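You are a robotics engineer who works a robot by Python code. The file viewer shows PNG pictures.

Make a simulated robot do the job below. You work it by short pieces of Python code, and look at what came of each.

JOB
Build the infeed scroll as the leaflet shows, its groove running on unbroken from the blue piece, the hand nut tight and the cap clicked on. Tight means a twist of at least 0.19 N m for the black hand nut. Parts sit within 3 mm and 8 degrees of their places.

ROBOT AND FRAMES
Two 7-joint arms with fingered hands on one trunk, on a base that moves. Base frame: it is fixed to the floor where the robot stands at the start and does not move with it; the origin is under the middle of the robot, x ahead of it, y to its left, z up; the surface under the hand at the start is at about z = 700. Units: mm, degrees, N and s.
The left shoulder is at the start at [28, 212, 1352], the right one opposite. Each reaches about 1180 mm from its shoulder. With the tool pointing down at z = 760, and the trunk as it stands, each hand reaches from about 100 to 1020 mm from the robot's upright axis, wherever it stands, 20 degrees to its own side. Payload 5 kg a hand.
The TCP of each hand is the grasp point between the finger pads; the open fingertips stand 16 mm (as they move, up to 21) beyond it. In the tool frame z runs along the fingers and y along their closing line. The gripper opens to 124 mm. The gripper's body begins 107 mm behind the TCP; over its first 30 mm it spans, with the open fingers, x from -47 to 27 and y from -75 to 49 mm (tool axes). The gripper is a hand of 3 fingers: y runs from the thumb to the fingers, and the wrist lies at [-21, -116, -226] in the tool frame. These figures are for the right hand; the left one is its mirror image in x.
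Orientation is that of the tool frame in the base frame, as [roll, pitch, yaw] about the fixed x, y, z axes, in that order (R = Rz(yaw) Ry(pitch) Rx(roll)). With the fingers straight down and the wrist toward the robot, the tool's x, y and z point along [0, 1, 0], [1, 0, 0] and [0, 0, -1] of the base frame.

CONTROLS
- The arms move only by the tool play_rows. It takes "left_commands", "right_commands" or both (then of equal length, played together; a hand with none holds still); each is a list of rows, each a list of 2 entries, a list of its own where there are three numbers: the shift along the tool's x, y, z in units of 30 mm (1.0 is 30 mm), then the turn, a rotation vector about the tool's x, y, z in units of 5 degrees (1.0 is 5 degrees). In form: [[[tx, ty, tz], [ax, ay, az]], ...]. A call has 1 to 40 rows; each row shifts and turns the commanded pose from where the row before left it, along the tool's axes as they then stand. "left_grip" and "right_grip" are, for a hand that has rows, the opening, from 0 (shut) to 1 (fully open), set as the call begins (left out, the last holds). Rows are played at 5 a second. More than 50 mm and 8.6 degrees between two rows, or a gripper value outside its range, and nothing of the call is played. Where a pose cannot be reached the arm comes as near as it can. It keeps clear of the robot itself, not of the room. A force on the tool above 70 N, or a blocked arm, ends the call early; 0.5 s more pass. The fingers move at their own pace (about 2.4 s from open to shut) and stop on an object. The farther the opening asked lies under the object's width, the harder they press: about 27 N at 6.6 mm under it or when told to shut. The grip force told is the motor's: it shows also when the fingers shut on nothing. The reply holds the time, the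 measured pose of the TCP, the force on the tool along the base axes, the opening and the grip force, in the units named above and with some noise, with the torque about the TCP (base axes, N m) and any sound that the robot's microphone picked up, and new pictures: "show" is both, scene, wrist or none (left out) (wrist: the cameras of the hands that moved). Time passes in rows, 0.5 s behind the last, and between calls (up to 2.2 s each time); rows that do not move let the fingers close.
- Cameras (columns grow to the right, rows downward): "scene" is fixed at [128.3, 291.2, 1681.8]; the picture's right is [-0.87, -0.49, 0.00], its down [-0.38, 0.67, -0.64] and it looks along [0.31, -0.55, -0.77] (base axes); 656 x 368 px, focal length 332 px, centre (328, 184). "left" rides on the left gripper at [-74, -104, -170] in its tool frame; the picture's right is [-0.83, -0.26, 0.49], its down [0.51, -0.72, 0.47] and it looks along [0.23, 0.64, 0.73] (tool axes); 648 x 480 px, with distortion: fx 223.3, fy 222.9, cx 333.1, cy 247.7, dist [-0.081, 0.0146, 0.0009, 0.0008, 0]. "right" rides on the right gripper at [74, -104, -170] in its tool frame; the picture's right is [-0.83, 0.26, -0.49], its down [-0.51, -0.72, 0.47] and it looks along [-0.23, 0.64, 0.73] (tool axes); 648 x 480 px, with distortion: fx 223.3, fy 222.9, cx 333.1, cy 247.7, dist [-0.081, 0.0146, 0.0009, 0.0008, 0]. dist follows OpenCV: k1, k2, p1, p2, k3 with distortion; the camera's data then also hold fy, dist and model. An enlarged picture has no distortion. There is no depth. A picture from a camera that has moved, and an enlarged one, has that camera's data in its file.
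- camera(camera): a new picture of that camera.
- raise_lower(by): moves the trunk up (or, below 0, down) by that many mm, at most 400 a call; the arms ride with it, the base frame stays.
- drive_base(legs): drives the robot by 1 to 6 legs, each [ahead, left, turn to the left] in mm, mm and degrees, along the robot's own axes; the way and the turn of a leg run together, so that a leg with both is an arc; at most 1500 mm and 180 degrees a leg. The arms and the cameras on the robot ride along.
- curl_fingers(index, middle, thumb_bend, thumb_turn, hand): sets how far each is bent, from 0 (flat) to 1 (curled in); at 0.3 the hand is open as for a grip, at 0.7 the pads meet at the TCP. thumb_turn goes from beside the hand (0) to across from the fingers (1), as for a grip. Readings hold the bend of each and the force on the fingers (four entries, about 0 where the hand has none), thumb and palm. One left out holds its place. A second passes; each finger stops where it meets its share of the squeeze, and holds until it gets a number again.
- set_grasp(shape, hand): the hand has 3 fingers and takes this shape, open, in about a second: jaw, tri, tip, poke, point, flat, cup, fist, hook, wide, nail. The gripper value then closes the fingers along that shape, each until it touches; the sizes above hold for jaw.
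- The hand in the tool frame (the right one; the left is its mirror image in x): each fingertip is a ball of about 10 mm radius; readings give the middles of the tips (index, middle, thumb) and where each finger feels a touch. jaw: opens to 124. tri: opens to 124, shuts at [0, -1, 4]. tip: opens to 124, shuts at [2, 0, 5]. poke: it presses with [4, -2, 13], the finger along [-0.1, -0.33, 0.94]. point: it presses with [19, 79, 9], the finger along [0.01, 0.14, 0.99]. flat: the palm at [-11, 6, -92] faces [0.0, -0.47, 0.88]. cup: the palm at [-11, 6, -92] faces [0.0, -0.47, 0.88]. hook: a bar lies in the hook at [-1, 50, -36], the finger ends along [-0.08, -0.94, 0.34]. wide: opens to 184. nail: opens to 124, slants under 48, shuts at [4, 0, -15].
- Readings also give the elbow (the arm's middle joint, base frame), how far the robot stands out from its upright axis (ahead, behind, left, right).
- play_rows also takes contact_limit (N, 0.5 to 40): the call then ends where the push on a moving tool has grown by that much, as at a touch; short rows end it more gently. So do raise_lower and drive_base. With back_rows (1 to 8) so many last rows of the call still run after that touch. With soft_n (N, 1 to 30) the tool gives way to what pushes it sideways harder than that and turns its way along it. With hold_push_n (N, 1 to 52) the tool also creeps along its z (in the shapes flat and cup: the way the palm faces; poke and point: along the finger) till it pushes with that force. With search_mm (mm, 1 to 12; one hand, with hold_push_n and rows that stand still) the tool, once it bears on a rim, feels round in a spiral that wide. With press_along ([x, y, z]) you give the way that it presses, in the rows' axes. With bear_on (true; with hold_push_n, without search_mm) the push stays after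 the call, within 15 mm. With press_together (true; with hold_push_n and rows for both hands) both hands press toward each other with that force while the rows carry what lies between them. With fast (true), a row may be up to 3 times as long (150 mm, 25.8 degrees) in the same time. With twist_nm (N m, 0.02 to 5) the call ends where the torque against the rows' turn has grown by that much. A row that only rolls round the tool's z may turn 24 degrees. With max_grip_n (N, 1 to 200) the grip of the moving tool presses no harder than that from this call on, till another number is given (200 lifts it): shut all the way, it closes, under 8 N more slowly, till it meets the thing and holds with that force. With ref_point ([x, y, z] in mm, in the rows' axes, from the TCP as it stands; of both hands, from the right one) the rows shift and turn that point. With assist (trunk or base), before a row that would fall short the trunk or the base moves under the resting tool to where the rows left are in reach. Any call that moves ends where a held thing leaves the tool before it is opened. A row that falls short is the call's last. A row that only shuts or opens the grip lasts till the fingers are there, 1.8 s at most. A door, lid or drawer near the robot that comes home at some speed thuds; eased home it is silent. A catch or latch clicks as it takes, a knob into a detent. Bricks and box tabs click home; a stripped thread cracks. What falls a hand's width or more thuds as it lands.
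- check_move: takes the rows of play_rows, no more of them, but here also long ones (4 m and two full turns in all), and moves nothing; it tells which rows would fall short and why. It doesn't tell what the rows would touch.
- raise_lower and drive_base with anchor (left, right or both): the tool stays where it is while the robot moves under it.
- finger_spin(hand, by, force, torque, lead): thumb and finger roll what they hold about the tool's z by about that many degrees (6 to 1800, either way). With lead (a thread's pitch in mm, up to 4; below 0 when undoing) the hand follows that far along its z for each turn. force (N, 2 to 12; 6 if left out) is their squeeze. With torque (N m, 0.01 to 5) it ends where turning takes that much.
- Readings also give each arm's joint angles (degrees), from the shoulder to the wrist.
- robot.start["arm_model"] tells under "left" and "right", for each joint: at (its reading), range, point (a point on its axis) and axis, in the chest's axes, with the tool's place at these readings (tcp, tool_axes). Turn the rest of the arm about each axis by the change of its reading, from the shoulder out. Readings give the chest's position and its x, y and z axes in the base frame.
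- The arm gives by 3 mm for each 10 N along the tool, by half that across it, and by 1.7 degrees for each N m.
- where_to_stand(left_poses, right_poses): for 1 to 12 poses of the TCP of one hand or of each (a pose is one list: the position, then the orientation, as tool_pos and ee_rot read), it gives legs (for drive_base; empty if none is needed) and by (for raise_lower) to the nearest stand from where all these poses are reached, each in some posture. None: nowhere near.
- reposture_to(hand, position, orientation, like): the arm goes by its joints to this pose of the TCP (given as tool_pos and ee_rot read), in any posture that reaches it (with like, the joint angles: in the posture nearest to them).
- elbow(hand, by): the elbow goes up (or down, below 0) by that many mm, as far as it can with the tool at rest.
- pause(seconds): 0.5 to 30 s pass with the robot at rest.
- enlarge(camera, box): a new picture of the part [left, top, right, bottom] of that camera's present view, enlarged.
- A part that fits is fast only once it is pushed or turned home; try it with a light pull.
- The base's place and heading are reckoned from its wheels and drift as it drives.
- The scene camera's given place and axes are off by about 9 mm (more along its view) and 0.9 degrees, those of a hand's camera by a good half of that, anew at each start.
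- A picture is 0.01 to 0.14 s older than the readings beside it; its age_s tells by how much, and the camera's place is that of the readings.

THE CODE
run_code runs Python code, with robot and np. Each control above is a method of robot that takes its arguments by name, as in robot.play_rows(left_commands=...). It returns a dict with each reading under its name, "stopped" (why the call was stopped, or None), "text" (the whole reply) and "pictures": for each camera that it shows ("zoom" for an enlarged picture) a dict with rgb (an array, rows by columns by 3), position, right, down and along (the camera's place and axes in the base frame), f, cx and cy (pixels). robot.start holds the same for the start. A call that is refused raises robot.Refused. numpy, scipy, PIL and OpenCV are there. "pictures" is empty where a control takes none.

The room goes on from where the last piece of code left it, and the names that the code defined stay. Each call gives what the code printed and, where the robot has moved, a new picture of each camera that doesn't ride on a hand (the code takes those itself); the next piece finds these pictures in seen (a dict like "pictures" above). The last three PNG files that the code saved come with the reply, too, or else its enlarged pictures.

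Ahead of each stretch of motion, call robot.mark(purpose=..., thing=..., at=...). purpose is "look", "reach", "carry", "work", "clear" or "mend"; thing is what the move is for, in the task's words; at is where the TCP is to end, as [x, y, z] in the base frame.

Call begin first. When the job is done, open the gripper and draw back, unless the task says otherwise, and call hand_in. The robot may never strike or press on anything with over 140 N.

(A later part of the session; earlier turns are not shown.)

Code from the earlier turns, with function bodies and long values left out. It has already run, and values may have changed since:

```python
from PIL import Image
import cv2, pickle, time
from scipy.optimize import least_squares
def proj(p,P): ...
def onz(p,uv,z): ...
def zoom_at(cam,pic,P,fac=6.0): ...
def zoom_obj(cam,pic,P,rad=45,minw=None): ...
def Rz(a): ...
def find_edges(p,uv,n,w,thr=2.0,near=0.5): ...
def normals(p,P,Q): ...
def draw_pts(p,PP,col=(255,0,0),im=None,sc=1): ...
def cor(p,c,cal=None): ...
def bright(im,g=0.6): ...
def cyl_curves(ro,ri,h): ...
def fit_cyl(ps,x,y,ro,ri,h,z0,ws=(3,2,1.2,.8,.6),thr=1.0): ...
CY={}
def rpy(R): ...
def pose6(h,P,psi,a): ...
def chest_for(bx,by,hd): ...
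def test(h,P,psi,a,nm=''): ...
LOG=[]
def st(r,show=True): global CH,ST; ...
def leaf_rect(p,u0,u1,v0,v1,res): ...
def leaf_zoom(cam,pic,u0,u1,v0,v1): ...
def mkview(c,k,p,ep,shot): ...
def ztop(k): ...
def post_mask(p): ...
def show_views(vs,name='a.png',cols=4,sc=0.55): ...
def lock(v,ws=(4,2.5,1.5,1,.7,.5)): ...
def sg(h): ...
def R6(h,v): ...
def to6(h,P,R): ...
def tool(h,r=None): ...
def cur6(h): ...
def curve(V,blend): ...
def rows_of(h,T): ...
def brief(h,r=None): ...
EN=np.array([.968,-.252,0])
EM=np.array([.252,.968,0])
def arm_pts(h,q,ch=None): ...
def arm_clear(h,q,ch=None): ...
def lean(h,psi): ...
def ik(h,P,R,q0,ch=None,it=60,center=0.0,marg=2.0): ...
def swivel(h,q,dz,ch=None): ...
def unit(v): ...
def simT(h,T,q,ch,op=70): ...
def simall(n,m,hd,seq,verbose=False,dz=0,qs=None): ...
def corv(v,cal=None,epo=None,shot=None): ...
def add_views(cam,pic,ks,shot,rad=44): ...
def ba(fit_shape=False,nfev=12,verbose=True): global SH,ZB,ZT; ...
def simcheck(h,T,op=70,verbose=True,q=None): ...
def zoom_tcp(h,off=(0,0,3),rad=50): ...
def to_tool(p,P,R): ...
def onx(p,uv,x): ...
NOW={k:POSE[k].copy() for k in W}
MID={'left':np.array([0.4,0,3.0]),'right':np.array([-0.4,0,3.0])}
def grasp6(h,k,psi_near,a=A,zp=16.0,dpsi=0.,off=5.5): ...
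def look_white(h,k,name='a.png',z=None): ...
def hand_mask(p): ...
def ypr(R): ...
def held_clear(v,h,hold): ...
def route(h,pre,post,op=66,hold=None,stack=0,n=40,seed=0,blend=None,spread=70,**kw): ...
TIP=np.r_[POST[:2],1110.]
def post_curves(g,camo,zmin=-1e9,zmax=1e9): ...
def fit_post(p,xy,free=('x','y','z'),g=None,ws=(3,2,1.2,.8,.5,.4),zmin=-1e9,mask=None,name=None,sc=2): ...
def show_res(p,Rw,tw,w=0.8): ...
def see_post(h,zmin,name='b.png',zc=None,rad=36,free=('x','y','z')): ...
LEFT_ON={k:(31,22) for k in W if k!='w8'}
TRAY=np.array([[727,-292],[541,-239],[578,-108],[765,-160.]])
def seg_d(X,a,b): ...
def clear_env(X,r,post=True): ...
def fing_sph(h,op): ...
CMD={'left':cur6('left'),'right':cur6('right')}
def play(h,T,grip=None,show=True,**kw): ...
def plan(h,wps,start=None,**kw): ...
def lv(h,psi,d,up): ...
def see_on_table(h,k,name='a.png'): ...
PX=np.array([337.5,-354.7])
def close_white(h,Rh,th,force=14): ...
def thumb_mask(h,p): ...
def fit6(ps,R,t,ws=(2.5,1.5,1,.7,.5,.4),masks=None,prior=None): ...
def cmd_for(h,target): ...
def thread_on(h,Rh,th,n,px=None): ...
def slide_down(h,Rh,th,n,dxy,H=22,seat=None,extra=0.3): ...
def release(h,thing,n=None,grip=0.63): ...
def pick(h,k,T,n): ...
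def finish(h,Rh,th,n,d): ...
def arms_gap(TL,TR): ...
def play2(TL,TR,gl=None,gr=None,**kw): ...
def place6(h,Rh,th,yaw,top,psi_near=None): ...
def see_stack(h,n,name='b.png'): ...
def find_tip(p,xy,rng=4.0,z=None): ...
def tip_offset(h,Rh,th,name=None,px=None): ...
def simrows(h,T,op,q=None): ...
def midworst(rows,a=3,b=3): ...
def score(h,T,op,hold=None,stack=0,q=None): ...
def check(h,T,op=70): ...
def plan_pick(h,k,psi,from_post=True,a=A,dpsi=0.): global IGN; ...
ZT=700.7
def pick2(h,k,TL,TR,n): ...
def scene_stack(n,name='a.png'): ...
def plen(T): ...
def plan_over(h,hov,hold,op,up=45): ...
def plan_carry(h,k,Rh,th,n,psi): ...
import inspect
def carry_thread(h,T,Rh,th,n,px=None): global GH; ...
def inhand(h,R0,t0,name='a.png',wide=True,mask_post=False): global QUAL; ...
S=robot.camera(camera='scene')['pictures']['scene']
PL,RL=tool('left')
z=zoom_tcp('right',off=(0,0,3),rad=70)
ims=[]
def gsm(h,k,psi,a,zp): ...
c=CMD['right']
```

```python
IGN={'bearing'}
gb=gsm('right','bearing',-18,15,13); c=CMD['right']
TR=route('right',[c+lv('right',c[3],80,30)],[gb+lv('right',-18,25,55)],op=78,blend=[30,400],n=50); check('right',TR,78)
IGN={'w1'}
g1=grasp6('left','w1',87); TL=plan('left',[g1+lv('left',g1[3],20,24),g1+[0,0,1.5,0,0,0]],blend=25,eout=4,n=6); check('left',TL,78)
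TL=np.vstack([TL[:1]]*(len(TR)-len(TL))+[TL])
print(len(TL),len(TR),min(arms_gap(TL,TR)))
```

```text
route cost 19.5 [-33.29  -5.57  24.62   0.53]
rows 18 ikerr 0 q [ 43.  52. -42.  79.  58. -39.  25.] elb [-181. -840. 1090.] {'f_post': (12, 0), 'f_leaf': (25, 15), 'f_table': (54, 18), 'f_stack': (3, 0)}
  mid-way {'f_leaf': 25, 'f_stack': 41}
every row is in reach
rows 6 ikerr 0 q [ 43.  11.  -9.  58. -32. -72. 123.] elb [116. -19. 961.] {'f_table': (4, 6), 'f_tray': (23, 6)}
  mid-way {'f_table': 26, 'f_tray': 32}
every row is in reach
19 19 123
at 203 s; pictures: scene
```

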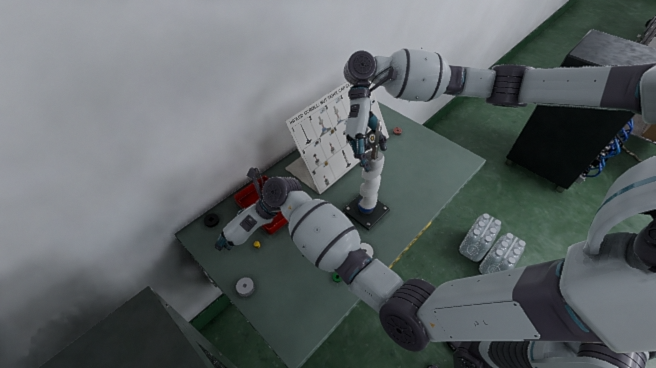

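```python
Rh,th=pick2('left','w1',TL,TR,11)
T=plan_carry('left','w1',Rh,th,11,-7)
print('arms gap',min(arms_gap(T,np.array([CMD['right']]))))
```

```text
left t 206.8 stop None pose [682.2 -20.6 720.8  87.6  31.9   0.2] F [0.0, 0.4, -0.1] Tq [0.03, -0.01, 0.02] open 77.6 grip 0.1
   tips [[0.8, 48.1, 5.6], [13.3, -5.1, -56.6], [-0.2, -50.8, 3.2]] ff [0.0, 0.0, 0.0, 0.0, 0.0, 0.0] q [43.6, 12.2, -12.2, 57.7, -29.5, -72.6, 125.0] elb [121.4, -8.6, 965.8] chest [-233.0, -236.1, 1356.7]
   >> left joints allow a turn about the tool's z of: [360.0, -90.0]
   >> right joints allow a turn about the tool's z of: [160.0, -100.0]
   >> stops so far: 1
right t 206.8 stop None pose [ 383.2 -817.3  767.9  -18.    15.3    0.3] F [-0.1, -0.4, -0.3] Tq [-0.03, -0.02, 0.01] open 79.4 grip 0.0
   tips [[0.9, 47.7, 4.3], [-13.2, -3.7, -57.1], [-0.2, -50.0, 4.4]] ff [0.0, 0.0, 0.0, 0.1, 0.1, 0.1] q [41.8, 51.3, -41.2, 79.1, 58.0, -39.5, 24.2] elb [-180.0, -836.6, 1086.3] chest [-233.0, -236.1, 1356.7]
   >> left joints allow a turn about the tool's z of: [360.0, -90.0]
   >> right joints allow a turn about the tool's z of: [160.0, -100.0]
   >> stops so far: 1
in hand t [-1.28 -6.33 -2.98] | base [681.43 -26.9  724.02] ypr [123.36   0.1    0.08] fit 0.020 n 103 q 83
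   off by [-2.43 -1.04  1.32] -0.15962222345973487
type A correction [-0.18  1.19 -0.34]
left t 208.7 stop None pose [682.5 -20.6 720.9  87.6  31.9   0.3] F [-0.2, -0.4, 0.7] Tq [0.01, -0.02, 0.01] open 43.2 grip 13.8
   tips [[-1.4, 28.5, 5.1], [13.2, -4.0, -60.3], [-0.6, -33.9, 3.3]] ff [7.8, 0.0, 0.0, 0.0, 7.6, 0.0] q [43.5, 12.3, -12.2, 57.8, -29.5, -72.7, 124.9] elb [117.7, -5.2, 964.9] chest [-232.8, -236.0, 1356.6]
   >> left_mean force: [0.15, -0.11, 0.06]
   >> left_touch: [[-1.3, 22.0, 4.8], -, [0.3, -26.6, 1.7]]
   >> right_mean force: [-0.03, 0.0, 0.11]
   >> left joints allow a turn about the tool's z of: [360.0, -90.0]
   >> stops so far: 1
in hand t [-0.95 -5.61 -3.62] | base [681.15 -26.14 724.5 ] ypr [122.97   0.37   0.27] fit 0.023 n 91 q 72
hover [ 343.8  -357.32 1141.74   -5.45   31.9    -0.25]
cost 30.6 len 678
rows 18 ikerr 0 q [  44.   19.  -23.  132.   29. -100.   64.] elb [125.  43. 976.] {'f_post': (21, 17), 'f_table': (4, 0), 'f_tray': (29, 0), 'lim4': (59, 18)}
  mid-way {'f_post': 34}
every row is in reach
held clearance 19
arms gap 404
at 209 s; pictures: scene, b.png
```

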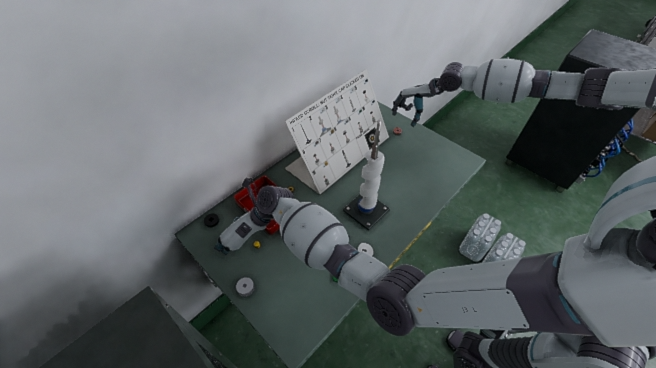

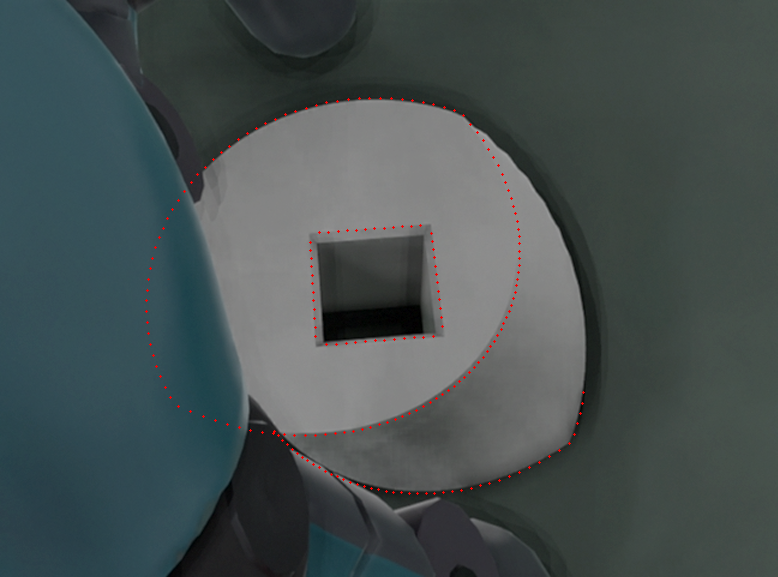

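```python
scene_stack(10,'a.png')
PR,RR=tool('right'); z=zoom_at('scene',cor(S,'S'),PR+RR@[0,0,-20]); Image.fromarray(cv2.resize(bright(z['rgb'],.7),None,fx=2,fy=2,interpolation=cv2.INTER_CUBIC)).save('b.png')
z=zoom_tcp('right',off=(0,0,20),rad=70); Image.fromarray(bright(z['rgb'],.7)).save('c.png')
```

```text
scene: top piece (array([ 337.26, -355.86, 1020.85]), 0.05677685098878981, 165) height/lateral error [-0.15 -0.57]
at 209 s; pictures: a.png, b.png, c.png
```

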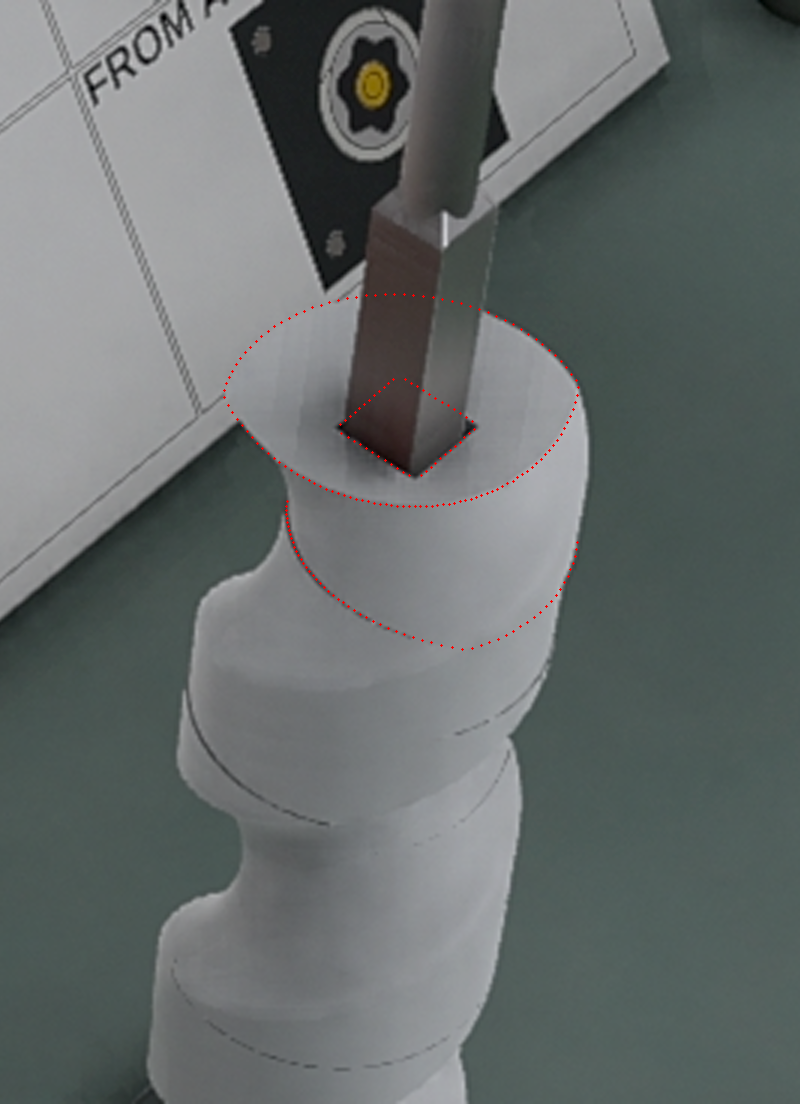

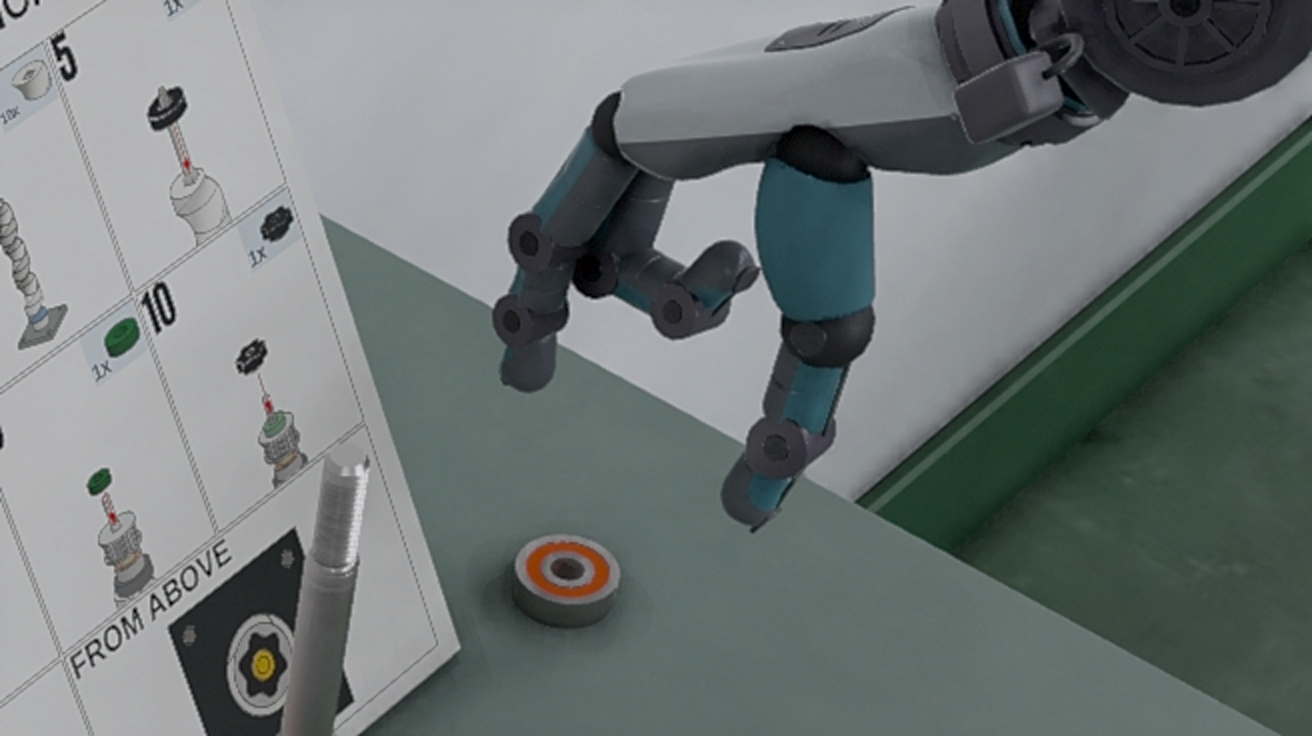

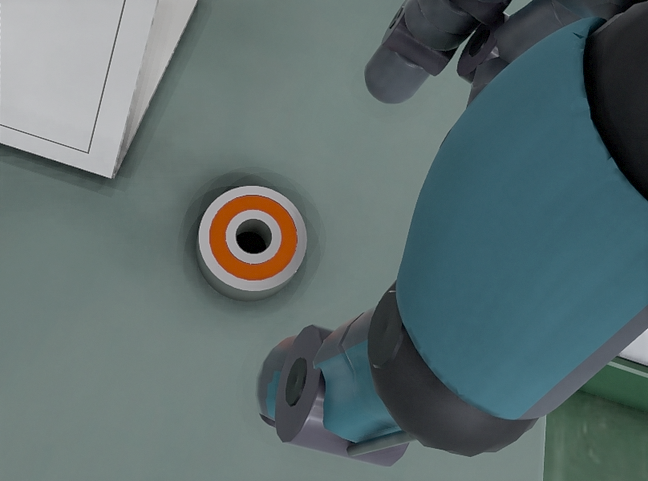

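```python
Rh,th,d=carry_thread('left',T,Rh,th,11,px=np.array([338.0,-355.0]))
```

```text
left t 212.7 stop None pose [ 345.3 -358.7 1140.6   -5.3   31.7   -0.2] F [-0.1, 0.4, 0.4] Tq [-0.01, 0.03, 0.0] open 42.2 grip 13.7
   tips [[-1.4, 28.5, 5.1], [13.2, -2.5, -71.3], [-0.2, -32.4, 2.9]] ff [12.4, 0.0, 0.0, 0.0, 12.3, 0.1] q [44.3, 19.9, -23.6, 132.0, 29.1, -100.0, 64.5] elb [126.2, 48.9, 981.1] chest [-232.6, -236.1, 1356.5]
   >> left_touch: [[-1.1, 21.6, 5.0], -, [0.9, -25.2, 1.6]]
   >> left joints allow a turn about the tool's z of: [250.0, -20.0]
   >> stops so far: 1
in hand t [-1.27 -8.58 -2.13] | base [ 336.75 -357.88 1143.05] ypr [29.67  0.17  0.46] fit 0.021 n 107 q 87
stack top seen at (array([ 337.74, -355.81, 1020.1 ]), 0.03696757525633941, 127)
stack says [ 337.73 -355.74] prior [ 338. -355.]
aim [ 337.87 -355.37]
correction [ 1.14  2.58 -5.69  0.28  0.28 -0.47]
left t 215.4 stop None pose [ 344.1 -357.5 1088.3   -5.    32.1   -0.5] F [-0.2, 0.5, -1.0] Tq [0.01, 0.0, 0.0] open 42.2 grip 13.9
   tips [[-1.4, 28.5, 5.1], [13.2, -2.5, -71.3], [-0.2, -32.4, 2.9]] ff [12.4, 0.1, 0.1, 0.0, 12.3, 0.0] q [38.1, 21.3, -24.3, 131.3, 25.9, -93.2, 63.1] elb [89.2, 66.9, 954.2] chest [-232.7, -236.0, 1356.5]
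   >> left_touch: [[-1.6, 22.1, 5.7], -, [-0.1, -25.0, 1.7]]
   >> left joints allow a turn about the tool's z of: [250.0, -30.0]
   >> stops so far: 1
in hand t [-0.11 -7.24 -4.75] | base [ 337.05 -354.47 1092.33] ypr [30.07  0.35  0.05] fit 0.018 n 103 q 86
post [ 338.37 -353.91] score 123 post - hole [1.32 0.56]
at 215 s; pictures: scene, c.png, a.png, b.png
```

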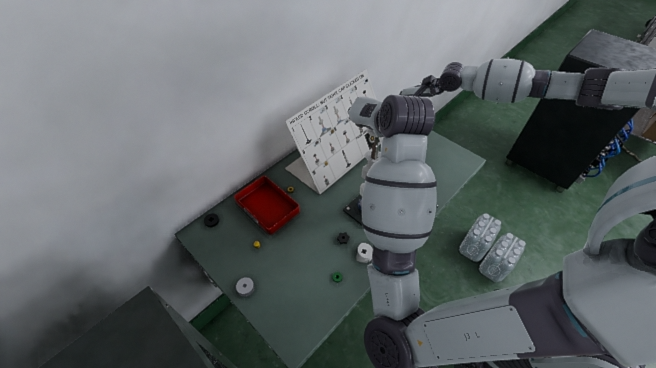

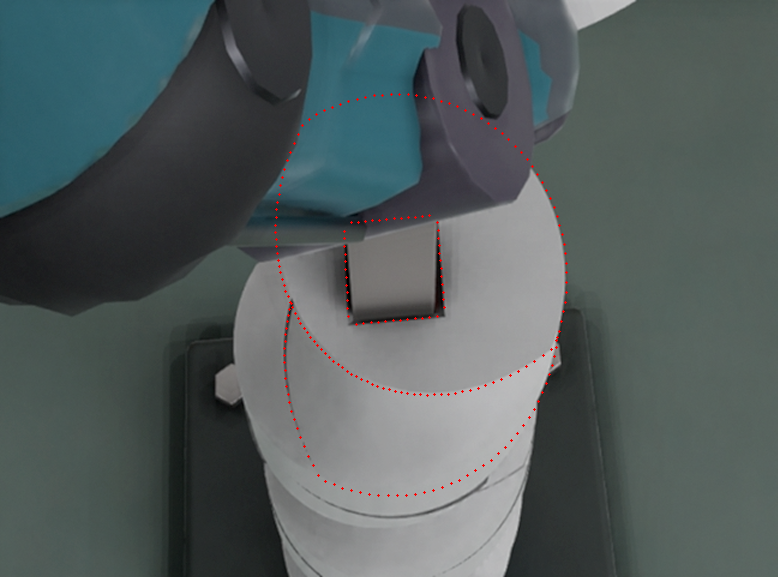

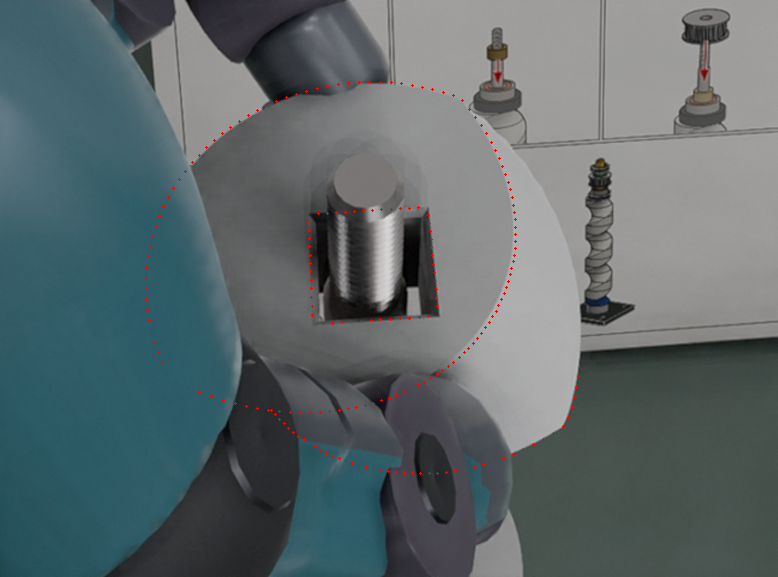

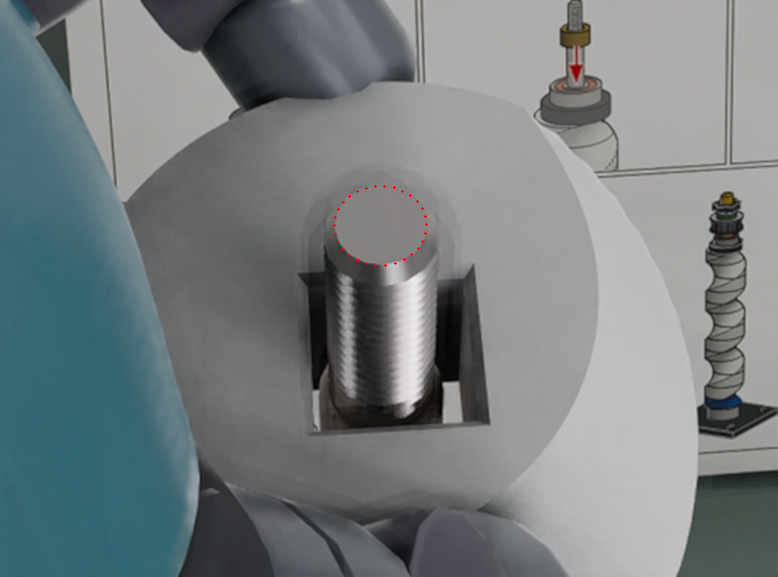

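```python
finish('left',Rh,th,11,d)
T=plan_pick('left','w7',18)
```

```text
rows 12 ikerr 0 q [ 29.  23. -26. 127.  21. -81.  61.] elb [ 27.  96. 931.] {'f_post': (6, 1), 'f_stack': (2, 12), 'lim4': (63, 0)}
left t 218.0 stop None pose [ 345.6 -355.9  992.7   -5.    32.1   -0.5] F [-1.1, -0.7, 1.3] Tq [-0.03, -0.01, 0.01] open 41.9 grip 14.2
   tips [[-1.4, 28.5, 5.1], [13.2, -2.5, -71.3], [-0.2, -34.6, 2.9]] ff [12.4, 0.0, 0.1, 0.0, 12.7, 0.0] q [29.2, 23.3, -26.2, 127.2, 21.3, -80.7, 60.9] elb [29.0, 98.3, 933.1] chest [-232.8, -236.0, 1356.6]
   >> left_touch: [[-1.0, 21.9, 5.0], -, [-0.2, -26.1, 2.5]]
   >> left joints allow a turn about the tool's z of: [240.0, -40.0]
   >> stops so far: 1
in hand t [-1.27 -6.59 -4.67] | base [ 339.12 -353.96  997.28] ypr [30.    0.3   0.13] fit 0.026 n 95 q 73
seat error 0.6 yaw error -0.0
opened 76.9 [0.1, 0.0, 0.0, 0.0, 0.1, 0.2] 219.7
grasp [ 268.09 -194.66  719.46   19.13   32.      0.  ]
route cost 15.3 [0.  0.  0.  0.5]
rows 14 ikerr 0 q [ -8.  20. -14. 118.  -6. -48.  72.] elb [-254.  144.  916.] {'f_post': (15, 0), 'f_table': (4, 14), 'f_stack': (0, 0), 'lim4': (55, 5), 'f_nut': (18, 14)}
  mid-way {'f_table': 32, 'f_stack': 48}
every row is in reach
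at 220 s; pictures: scene, a.png
```

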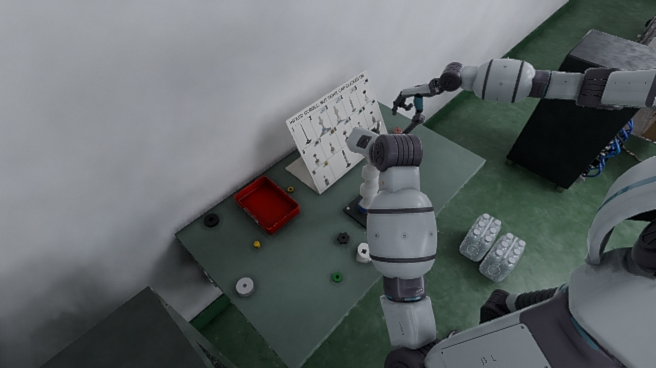

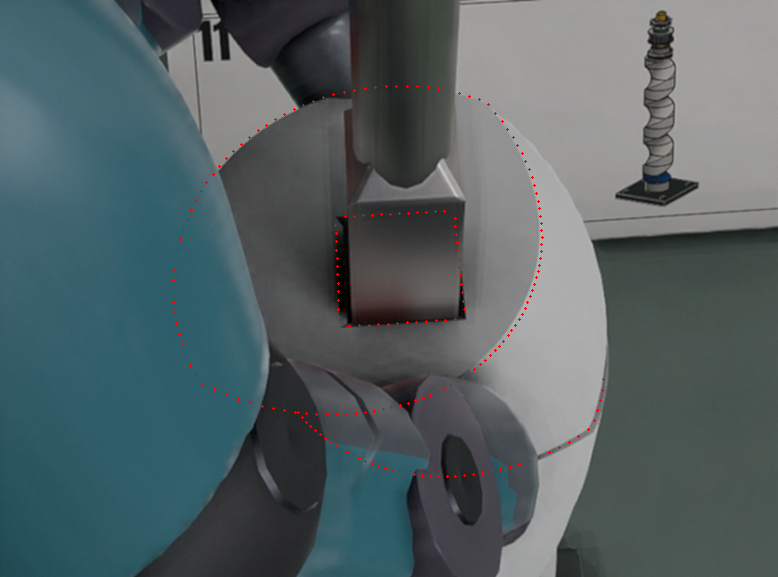

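```python
Rh,th=pick('left','w7',T,12)
T=plan_carry('left','w7',Rh,th,12,-97)
print('arms gap',min(arms_gap(T,np.array([CMD['right']]))))
```

```text
left t 222.9 stop None pose [ 270.  -193.6  722.1   18.7   32.1   -0. ] F [1.0, -1.0, -0.3] Tq [-0.01, -0.01, -0.01] open 77.1 grip 0.0
   tips [[0.0, 47.7, 4.8], [13.4, -5.5, -57.1], [-0.5, -50.6, 3.0]] ff [0.1, 0.0, 0.1, 0.1, 0.1, 0.0] q [-7.8, 19.7, -13.7, 118.4, -5.6, -48.0, 71.4] elb [-251.3, 146.5, 915.0] chest [-232.5, -236.1, 1356.3]
   >> left joints allow a turn about the tool's z of: [320.0, -40.0]
   >> stops so far: 1
in hand t [-2.19  2.99 -1.63] | base [ 273.15 -193.58  724.64] ypr [-124.92   -0.18   -0.16] fit 0.021 n 112 q 94
   off by [-0.55  0.46  1.94] -0.04928144914492805
type B correction [-1.97 -1.97 -1.  ]
left t 224.8 stop None pose [ 266.6 -196.2  719.8   18.8   32.1   -0. ] F [-0.2, 0.3, 0.3] Tq [0.02, 0.05, -0.02] open 43.3 grip 13.6
   tips [[-1.0, 28.2, 5.2], [13.4, -4.2, -59.4], [0.0, -34.0, 4.2]] ff [8.9, 0.0, 0.0, 0.1, 8.9, 0.0] q [-8.0, 19.4, -13.8, 118.4, -6.0, -48.0, 71.4] elb [-256.4, 142.5, 912.9] chest [-232.5, -236.0, 1356.3]
   >> left_mean force: [0.11, -0.02, -0.14]
   >> left_touch: [[-1.4, 22.3, 4.4], -, [-0.4, -26.0, 4.2]]
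   >> right_mean force: [0.28, -0.06, 0.01]
   >> left joints allow a turn about the tool's z of: [320.0, -30.0]
   >> stops so far: 1
in hand t [-1.4   4.87 -5.64] | base [ 270.63 -192.92  725.32] ypr [-124.95    0.7     0.65] fit 0.017 n 103 q 89
hover [ 337.03 -350.57 1139.86  -95.45   31.98    1.12]
cost 29.4 len 543
rows 19 ikerr 0 q [  68.   27.  -40.   93.  101. -100.  -12.] elb [ 247.   63. 1122.] {'cab': (40, 7), 'f_post': (21, 18), 'f_table': (3, 0), 'f_stack': (66, 9), 'f_nut': (28, 0), 'lim6': (68, 17)}
  mid-way {'cab': 40, 'f_post': 40}
every row is in reach
held clearance 21
arms gap 363
at 225 s; pictures: scene, b.png
```

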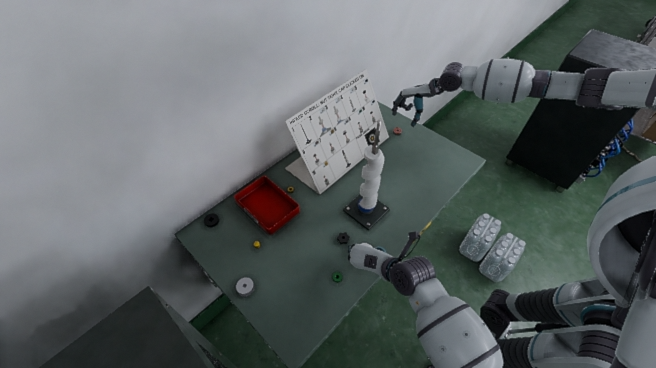

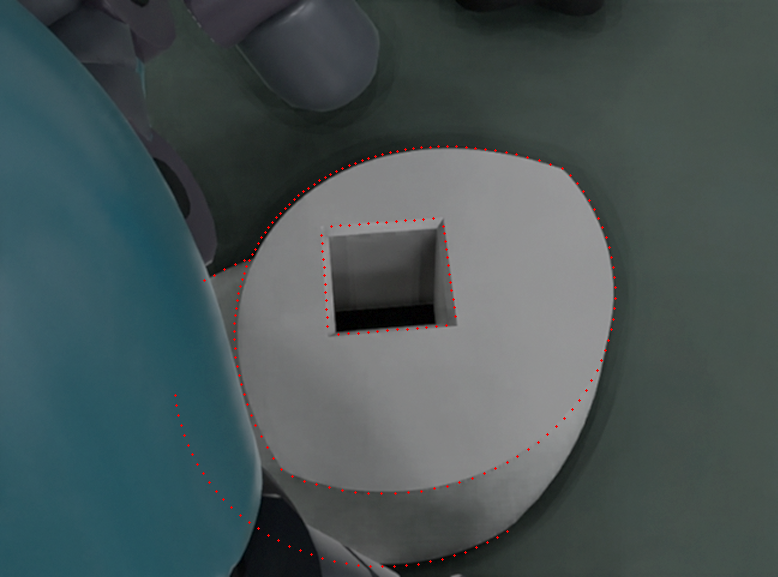

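```python
scene_stack(11,'a.png')
pic=robot.camera(camera='left')['pictures']['left']; ZN=cor(zoom_obj('left',cor(pic,'L'),[*NOW['nut'][:2],ZT+8],38),'L'); Image.fromarray(bright(ZN['rgb'],.45)).save('b.png')
ZNS=cor(zoom_at('scene',cor(S,'S'),[*NOW['nut'][:2],ZT+8]),'S'); Image.fromarray(cv2.resize(bright(ZNS['rgb'],.45)[84:284,178:478],None,fx=3,fy=3,interpolation=cv2.INTER_CUBIC)).save('c.png')
```

```text
scene: top piece (array([ 338.23, -355.2 , 1111.02]), 0.08272730395089806, 144) height/lateral error [-0.48  0.55]
at 225 s; pictures: a.png, b.png, c.png
```

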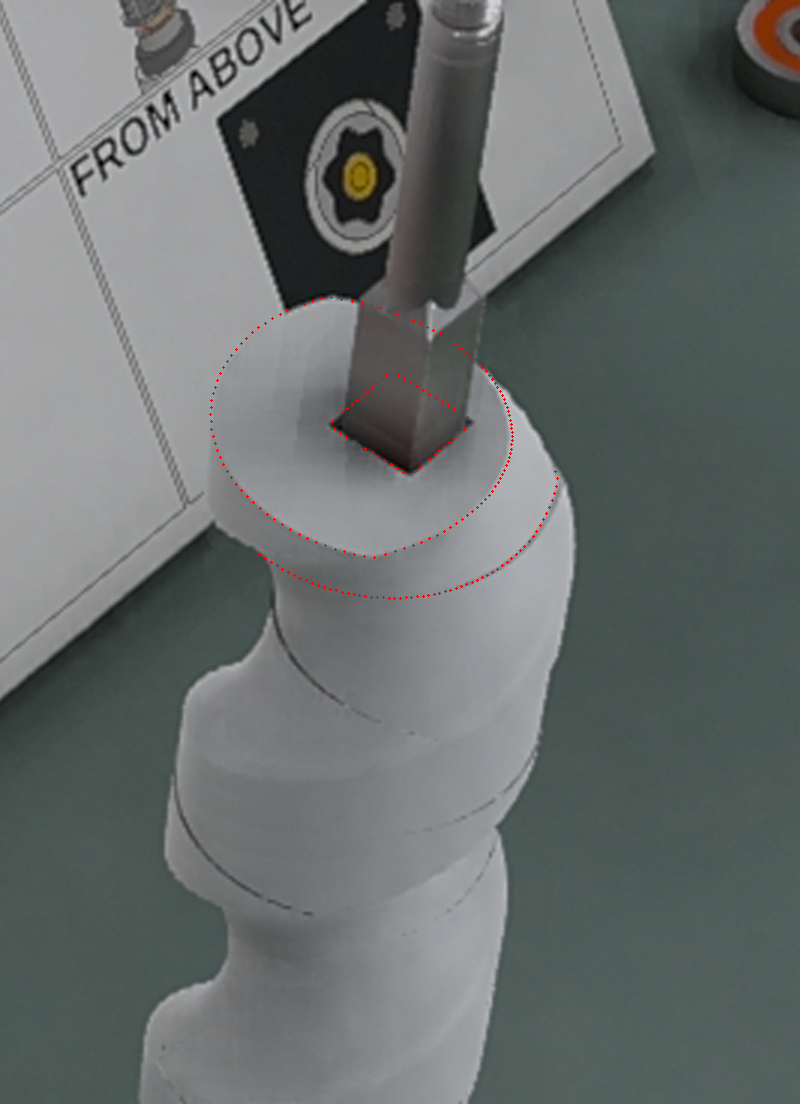

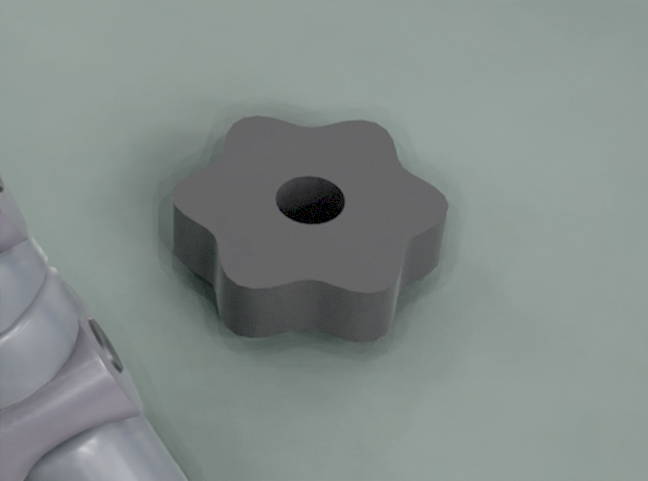

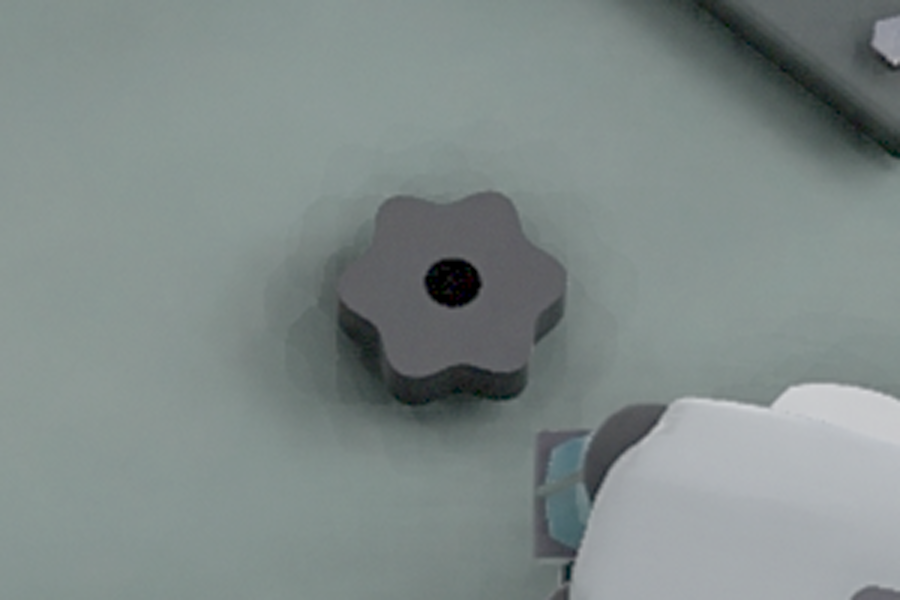

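```python
Rh,th,d=carry_thread('left',T,Rh,th,12,px=np.array([338.5,-356.4]))
```

```text
left t 229.1 stop None pose [ 337.7 -351.6 1139.2  -95.1   31.9    1.4] F [0.8, 0.7, -0.2] Tq [-0.02, -0.03, 0.01] open 40.3 grip 13.8
   tips [[-1.0, 28.2, 5.2], [12.5, -4.5, -70.6], [0.0, -34.0, 4.2]] ff [12.4, 0.0, 0.0, 0.0, 12.5, 0.0] q [69.4, 27.9, -42.4, 93.2, 102.4, -97.6, -11.8] elb [247.8, 71.9, 1128.9] chest [-232.8, -236.2, 1356.9]
   >> left_touch: [[-0.3, 21.9, 4.2], -, [0.4, -26.0, 4.0]]
   >> left joints allow a turn about the tool's z of: [90.0, -220.0]
   >> stops so far: 1
in hand t [-1.46  4.17 -1.67] | base [ 336.92 -355.76 1141.3 ] ypr [120.28   0.08   0.26] fit 0.022 n 113 q 92
stack top seen at (array([ 339.87, -356.36, 1109.84]), 0.037478685983731524, 52)
stack says [ 339.55 -356.21] prior [ 338.5 -356.4]
aim [ 339.02 -356.3 ]
correction [ 2.12 -0.54 -3.99  0.06 -0.17  0.25]
left t 231.7 stop None pose [ 338.9 -351.4 1089.1  -95.3   31.8    1.3] F [-0.2, 0.1, -0.2] Tq [0.0, 0.01, -0.01] open 40.3 grip 14.0
   tips [[-1.0, 28.2, 5.2], [12.5, -2.7, -72.1], [-1.2, -34.2, 4.2]] ff [12.4, 0.1, 0.0, 0.1, 12.4, 0.0] q [66.2, 28.0, -43.4, 92.1, 100.0, -96.1, -15.7] elb [237.4, 73.8, 1108.9] chest [-232.9, -236.0, 1357.0]
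   >> left_touch: [[-1.6, 21.6, 4.2], -, [-1.2, -26.7, 3.9]]
   >> left joints allow a turn about the tool's z of: [120.0, -220.0]
   >> stops so far: 1
in hand t [-2.9   4.21 -2.13] | base [ 337.12 -355.51 1092.35] ypr [121.05  -0.53  -0.29] fit 0.013 n 80 q 87
post [ 338.08 -357.07] score 152 post - hole [ 0.96 -1.56]
at 232 s; pictures: scene, c.png, a.png, b.png
```

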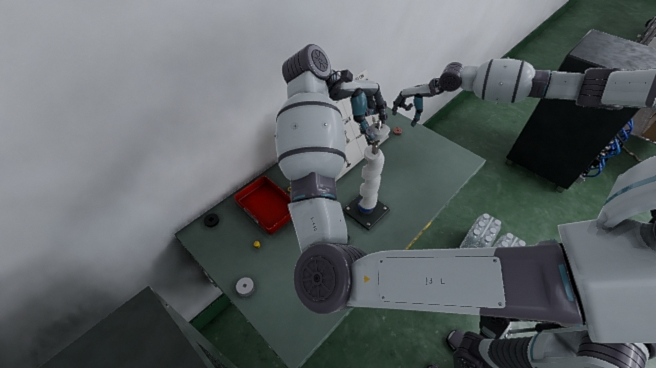

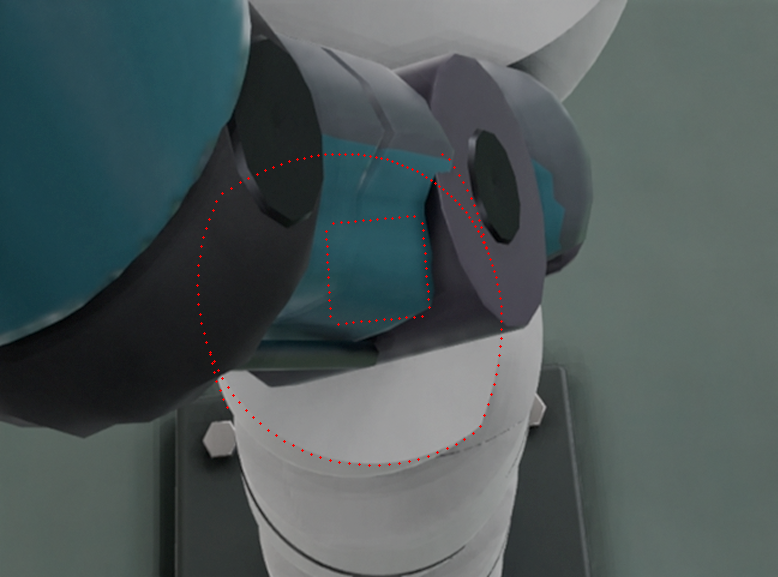

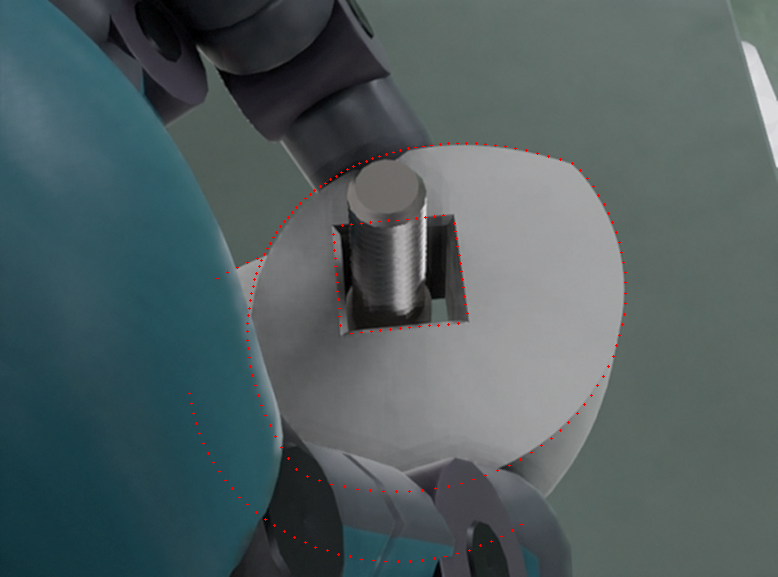

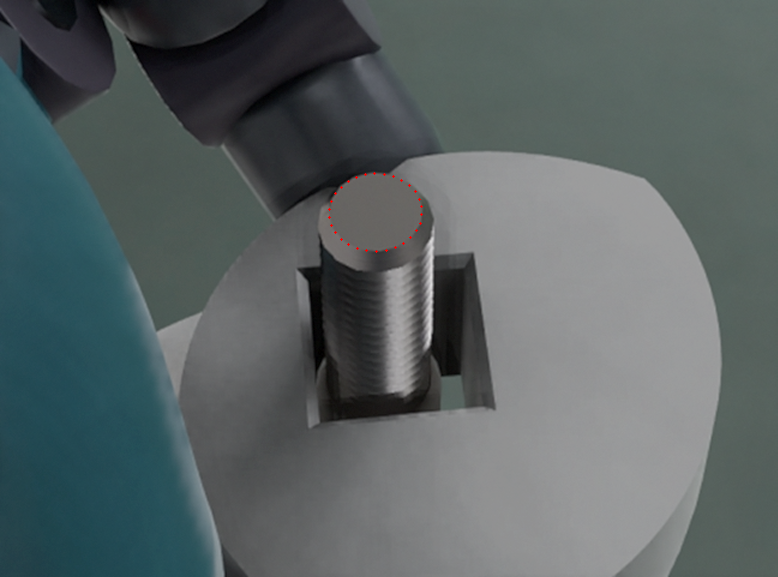

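```python
finish('left',Rh,th,12,d)
```

```text
rows 10 ikerr 0 q [ 62.  28. -45.  90.  97. -93. -21.] elb [ 219.   77. 1084.] {'f_post': (11, 0), 'f_stack': (4, 10)}
left t 234.0 stop None pose [ 340.6 -352.7 1013.6  -95.3   31.7    1.4] F [0.1, -0.6, -0.9] Tq [0.01, -0.02, 0.01] open 39.9 grip 13.7
   tips [[-1.0, 28.2, 5.2], [12.5, -2.7, -72.1], [-0.3, -34.1, 3.8]] ff [12.8, 0.1, 0.1, 0.0, 13.0, 0.0] q [61.8, 27.7, -44.9, 89.5, 96.5, -93.3, -21.4] elb [218.5, 77.9, 1082.4] chest [-233.0, -235.9, 1357.0]
   >> left_touch: [[-0.7, 21.8, 3.7], -, [-0.6, -26.3, 3.3]]
   >> left joints allow a turn about the tool's z of: [120.0, -220.0]
   >> stops so far: 1
in hand t [-4.34  3.85 -4.23] | base [ 338.72 -356.5  1019.4 ] ypr [120.13   0.02   0.17] fit 0.015 n 99 q 84
seat error 0.7 yaw error 0.1
opened 80.7 [0.1, 0.1, 0.0, 0.1, 0.0, 0.1] 235.6
at 236 s; pictures: scene, a.png
```

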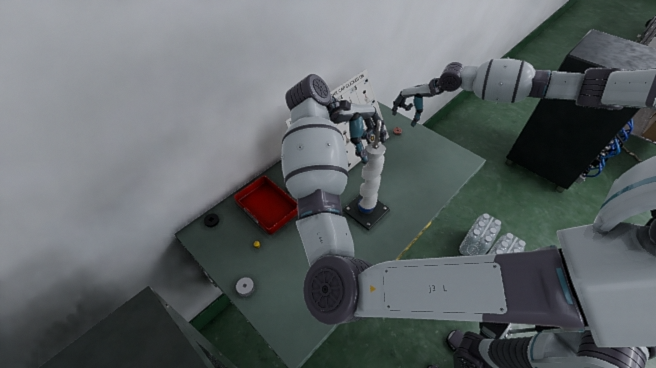

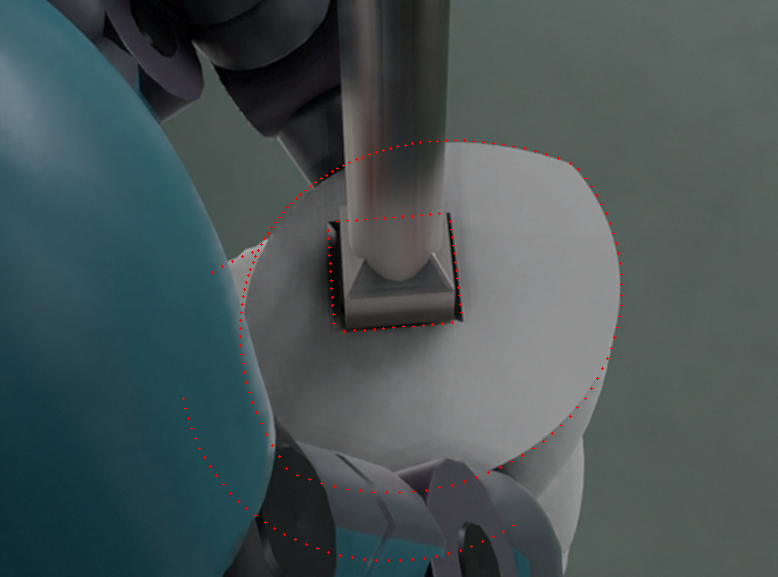

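```python
def sq_curves(hw):
    s=np.linspace(-.8,.8,14)*hw; P=[];Q=[]
    for k in range(4):
        Rk=Rz(90*k); P.append(np.c_[s*0+hw,s,s*0]@Rk.T); Q.append(np.c_[s*0+hw,s+.05,s*0]@Rk.T)
    return np.vstack(P),np.vstack(Q)
def fit_sq(p,x,y,yaw,hw,z,ws=(1.5,1,.6)):
    v=np.array([x,y,yaw,hw],float)
    for w in ws:
        P,Q=sq_curves(v[3]); t=np.r_[v[:2],z]; Rw=Rz(v[2]); uv,n=normals(p,P@Rw.T+t,Q@Rw.T+t); ppm=p['f']/np.dot(t-p['position'],p['along'])
        e,ok=find_edges(p,uv,n,max(2,w*ppm),thr=0.7)
        s=least_squares(lambda u:((proj(p,sq_curves(u[3])[0][ok]@Rz(u[2]).T+np.r_[u[:2],z])-e[ok])*n[ok]).sum(1)/ppm,v,loss='cauchy',f_scale=w/5); v=s.x
    return v,np.median(np.abs(s.fun)),ok.sum()
p=cor(zoom_at('scene',cor(S,'S'),[*NOW['disc'][:2],ZT+6]),'S')
print(fit_sq(p,*NOW['disc'][:2],2,7.5,ZT+12))
print(EN,EM,NOW['disc'][:2]@EN[:2],NOW['disc'][:2]@EM[:2],TRAY)
IGN={'disc'}; c=CMD['left']
for psi in (20,35,50,65,80):
  for a in (15,):
    g=gsm('left','disc',psi,a,13)
    T=plan('left',[c+lv('left',c[3],80,30),(c+g)/2+[0,0,100,0,0,0],g+lv('left',psi,20,45),g],blend=[30,400,25])
    print(psi,a); q,_,_=simcheck('left',T,62)
    for dp in (-17,-107):
        hov=g.copy(); hov[:3]=[*PX,TIP[2]+20]; hov[3]+=dp
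        T2=plan('left',[g+[0,0,45,0,0,0],(g+hov)/2+[0,0,140,0,0,0],hov+lv('left',hov[3],40,10),hov,hov-[0,0,100,0,0,0]],start=g,blend=[30,400,30,1])
        print('    ',hov[3],end=' '); simcheck('left',T2,45,q=q)
```

```text
(array([790.18, -56.52,   0.96,   7.41]), np.float64(0.03799825691471317), np.int64(56))
[ 0.97 -0.25  0.  ] [0.25 0.97 0.  ] 779.1516 144.4384 [[ 727. -292.]
 [ 541. -239.]
 [ 578. -108.]
 [ 765. -160.]]
20 15
rows 20 ikerr 0 q [ 68.  18. -37.  17.  34. -30.  37.] elb [ 251.   -6. 1112.] {'f_post': (14, 0), 'f_wall': (-13, 20), 'f_table': (0, 20), 'f_stack': (-1, 0), 'f_tray': (60, 20)}
     3 rows 22 ikerr 0 q [  53.   31.  -50.  128.   20. -102.   81.] elb [ 170.  109. 1038.] {'f_post': (5, 20), 'f_wall': (-9, 1), 'f_table': (0, 0), 'f_stack': (-1, 22), 'f_tray': (62, 0), 'lim6': (11, 18)}
     -87 rows 22 ikerr 0 q [ 61.  34. -46. 105.  84. -81. -14.] elb [ 206.  130. 1094.] {'f_post': (3, 20), 'f_wall': (-9, 1), 'f_table': (0, 0), 'f_stack': (-2, 22), 'f_tray': (62, 0)}
35 15
rows 22 ikerr 0 q [ 66.  17. -36.  23.  13. -38.  67.] elb [ 242.   -8. 1097.] {'wall': (66, 22), 'f_post': (14, 0), 'f_wall': (0, 22), 'f_table': (0, 22), 'f_stack': (-1, 0), 'f_tray': (46, 22)}
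     18 rows 22 ikerr 0 q [  75.   35.  -75.  127.   29. -105.  114.] elb [ 251.  119. 1164.] {'wall': (66, 0), 'f_post': (5, 20), 'f_wall': (3, 0), 'f_table': (0, 0), 'f_stack': (-1, 22), 'f_tray': (49, 0), 'lim6': (10, 15)}
     -72 rows 22 ikerr 0 q [ 57.  36. -43. 111.  74. -78.   2.] elb [ 187.  145. 1078.] {'wall': (66, 0), 'f_post': (3, 20), 'f_wall': (3, 0), 'f_table': (0, 0), 'f_stack': (-2, 22), 'f_tray': (49, 0)}
50 15
rows 24 ikerr 0 q [ 71.  12. -36.  13.   1. -42.  87.] elb [ 257.  -56. 1122.] {'wall': (40, 24), 'f_post': (14, 0), 'f_wall': (15, 24), 'f_table': (0, 24), 'f_stack': (-1, 0), 'lim4': (53, 24), 'f_tray': (35, 24)}
     33 rows 22 ikerr 0 q [  92.   32.  -94.  125.   42. -107.  141.] elb [ 295.   80. 1270.] {'wall': (40, 0), 'f_post': (5, 20), 'f_wall': (17, 0), 'f_table': (0, 0), 'f_stack': (-1, 22), 'f_tray': (39, 0), 'lim4': (53, 0), 'lim6': (10, 14)}
     -57 rows 22 ikerr 0 q [ 53.  36. -40. 117.  62. -78.  18.] elb [ 168.  150. 1059.] {'wall': (40, 0), 'f_post': (3, 20), 'f_wall': (17, 0), 'f_table': (0, 0), 'f_stack': (-2, 22), 'f_tray': (39, 0), 'lim4': (53, 0)}
65 15
rows 26 ikerr 17 q [ 74.   8. -34.   4.  -6. -47. 103.] elb [ 267.  -94. 1148.] {'wall': (23, 24), 'f_post': (14, 0), 'f_wall': (29, 26), 'f_table': (0, 26), 'f_stack': (-1, 0), 'lim4': (10, 26), 'f_tray': (28, 26)}
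     48 rows 22 ikerr 38 q [  27.  -20.  -23.  121.  -54. -111.   58.] elb [ -74. -241.  928.] {'post': (63, 12), 'wall': (15, 2), 'body': (-56, 22), 'f_post': (5, 20), 'f_wall': (30, 0), 'f_table': (0, 0), 'f_stack': (-2, 22), 'f_tray': (32, 0), 'lim2': (10, 15), 'lim6': (11, 11)}
     -42 rows 22 ikerr 857 q [ 101.  -21. -145.    4.  151. -113.   -9.] elb [ 216. -326. 1309.] {'post': (-10, 8), 'wall': (-26, 4), 'leaf': (23, 8), 'table': (-2, 7), 'stack': (19, 7), 'f_post': (4, 20), 'f_wall': (30, 0), 'f_table': (0, 0), 'f_stack': (-2, 22), 'f_tray': (32, 0), 'lim4': (10, 1), 'plate': (24, 7), 'lim2': (10, 7)}
80 15
rows 28 ikerr 196 q [ 45.  25. -28.  78.  -7. -95. 108.] elb [132.  84. 993.] {'wall': (11, 26), 'f_post': (14, 0), 'f_wall': (30, 28), 'f_table': (0, 28), 'f_stack': (-1, 0), 'lim4': (60, 26), 'f_tray': (25, 28)}
     63 rows 22 ikerr 151 q [  27.  -21.  -24.  117.  -61. -113.   71.] elb [ -74. -248.  932.] {'post': (27, 12), 'wall': (6, 3), 'body': (-55, 22), 'f_post': (2, 16), 'f_wall': (30, 0), 'f_table': (0, 0), 'f_stack': (-2, 22), 'f_tray': (28, 0), 'lim6': (11, 11), 'lim2': (10, 14)}
     -27 rows 22 ikerr 151 q [ 43.  27. -33. 125.  34. -91.  43.] elb [120. 100. 989.] {'wall': (15, 3), 'f_post': (4, 20), 'f_wall': (30, 0), 'f_table': (0, 0), 'f_stack': (-2, 22), 'f_tray': (28, 0), 'lim6': (66, 18)}
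at 236 s; pictures: 543_zoom.png
```

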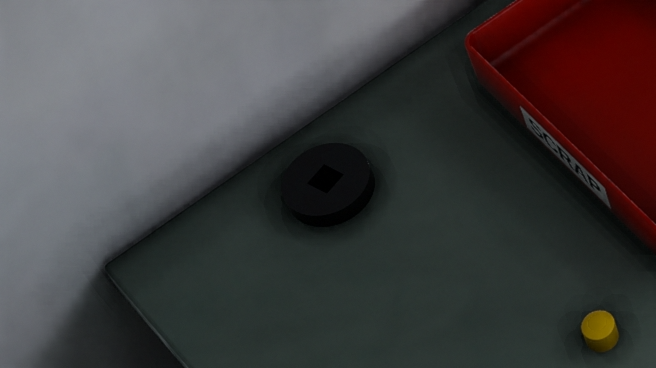

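```python
z=robot.enlarge(camera='scene',box=[400,0,600,112])['pictures']['zoom']; Image.fromarray(bright(z['rgb'],.7)).save('a.png'); ZW=cor(z,'S')
z=robot.enlarge(camera='scene',box=[120,200,300,368])['pictures']['zoom']; Image.fromarray(bright(z['rgb'],.5)).save('b.png'); ZW2=cor(z,'S')
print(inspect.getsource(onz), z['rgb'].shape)
```

```text
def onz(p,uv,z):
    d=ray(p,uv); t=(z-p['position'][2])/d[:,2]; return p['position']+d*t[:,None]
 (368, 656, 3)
at 236 s; pictures: a.png, b.png
```

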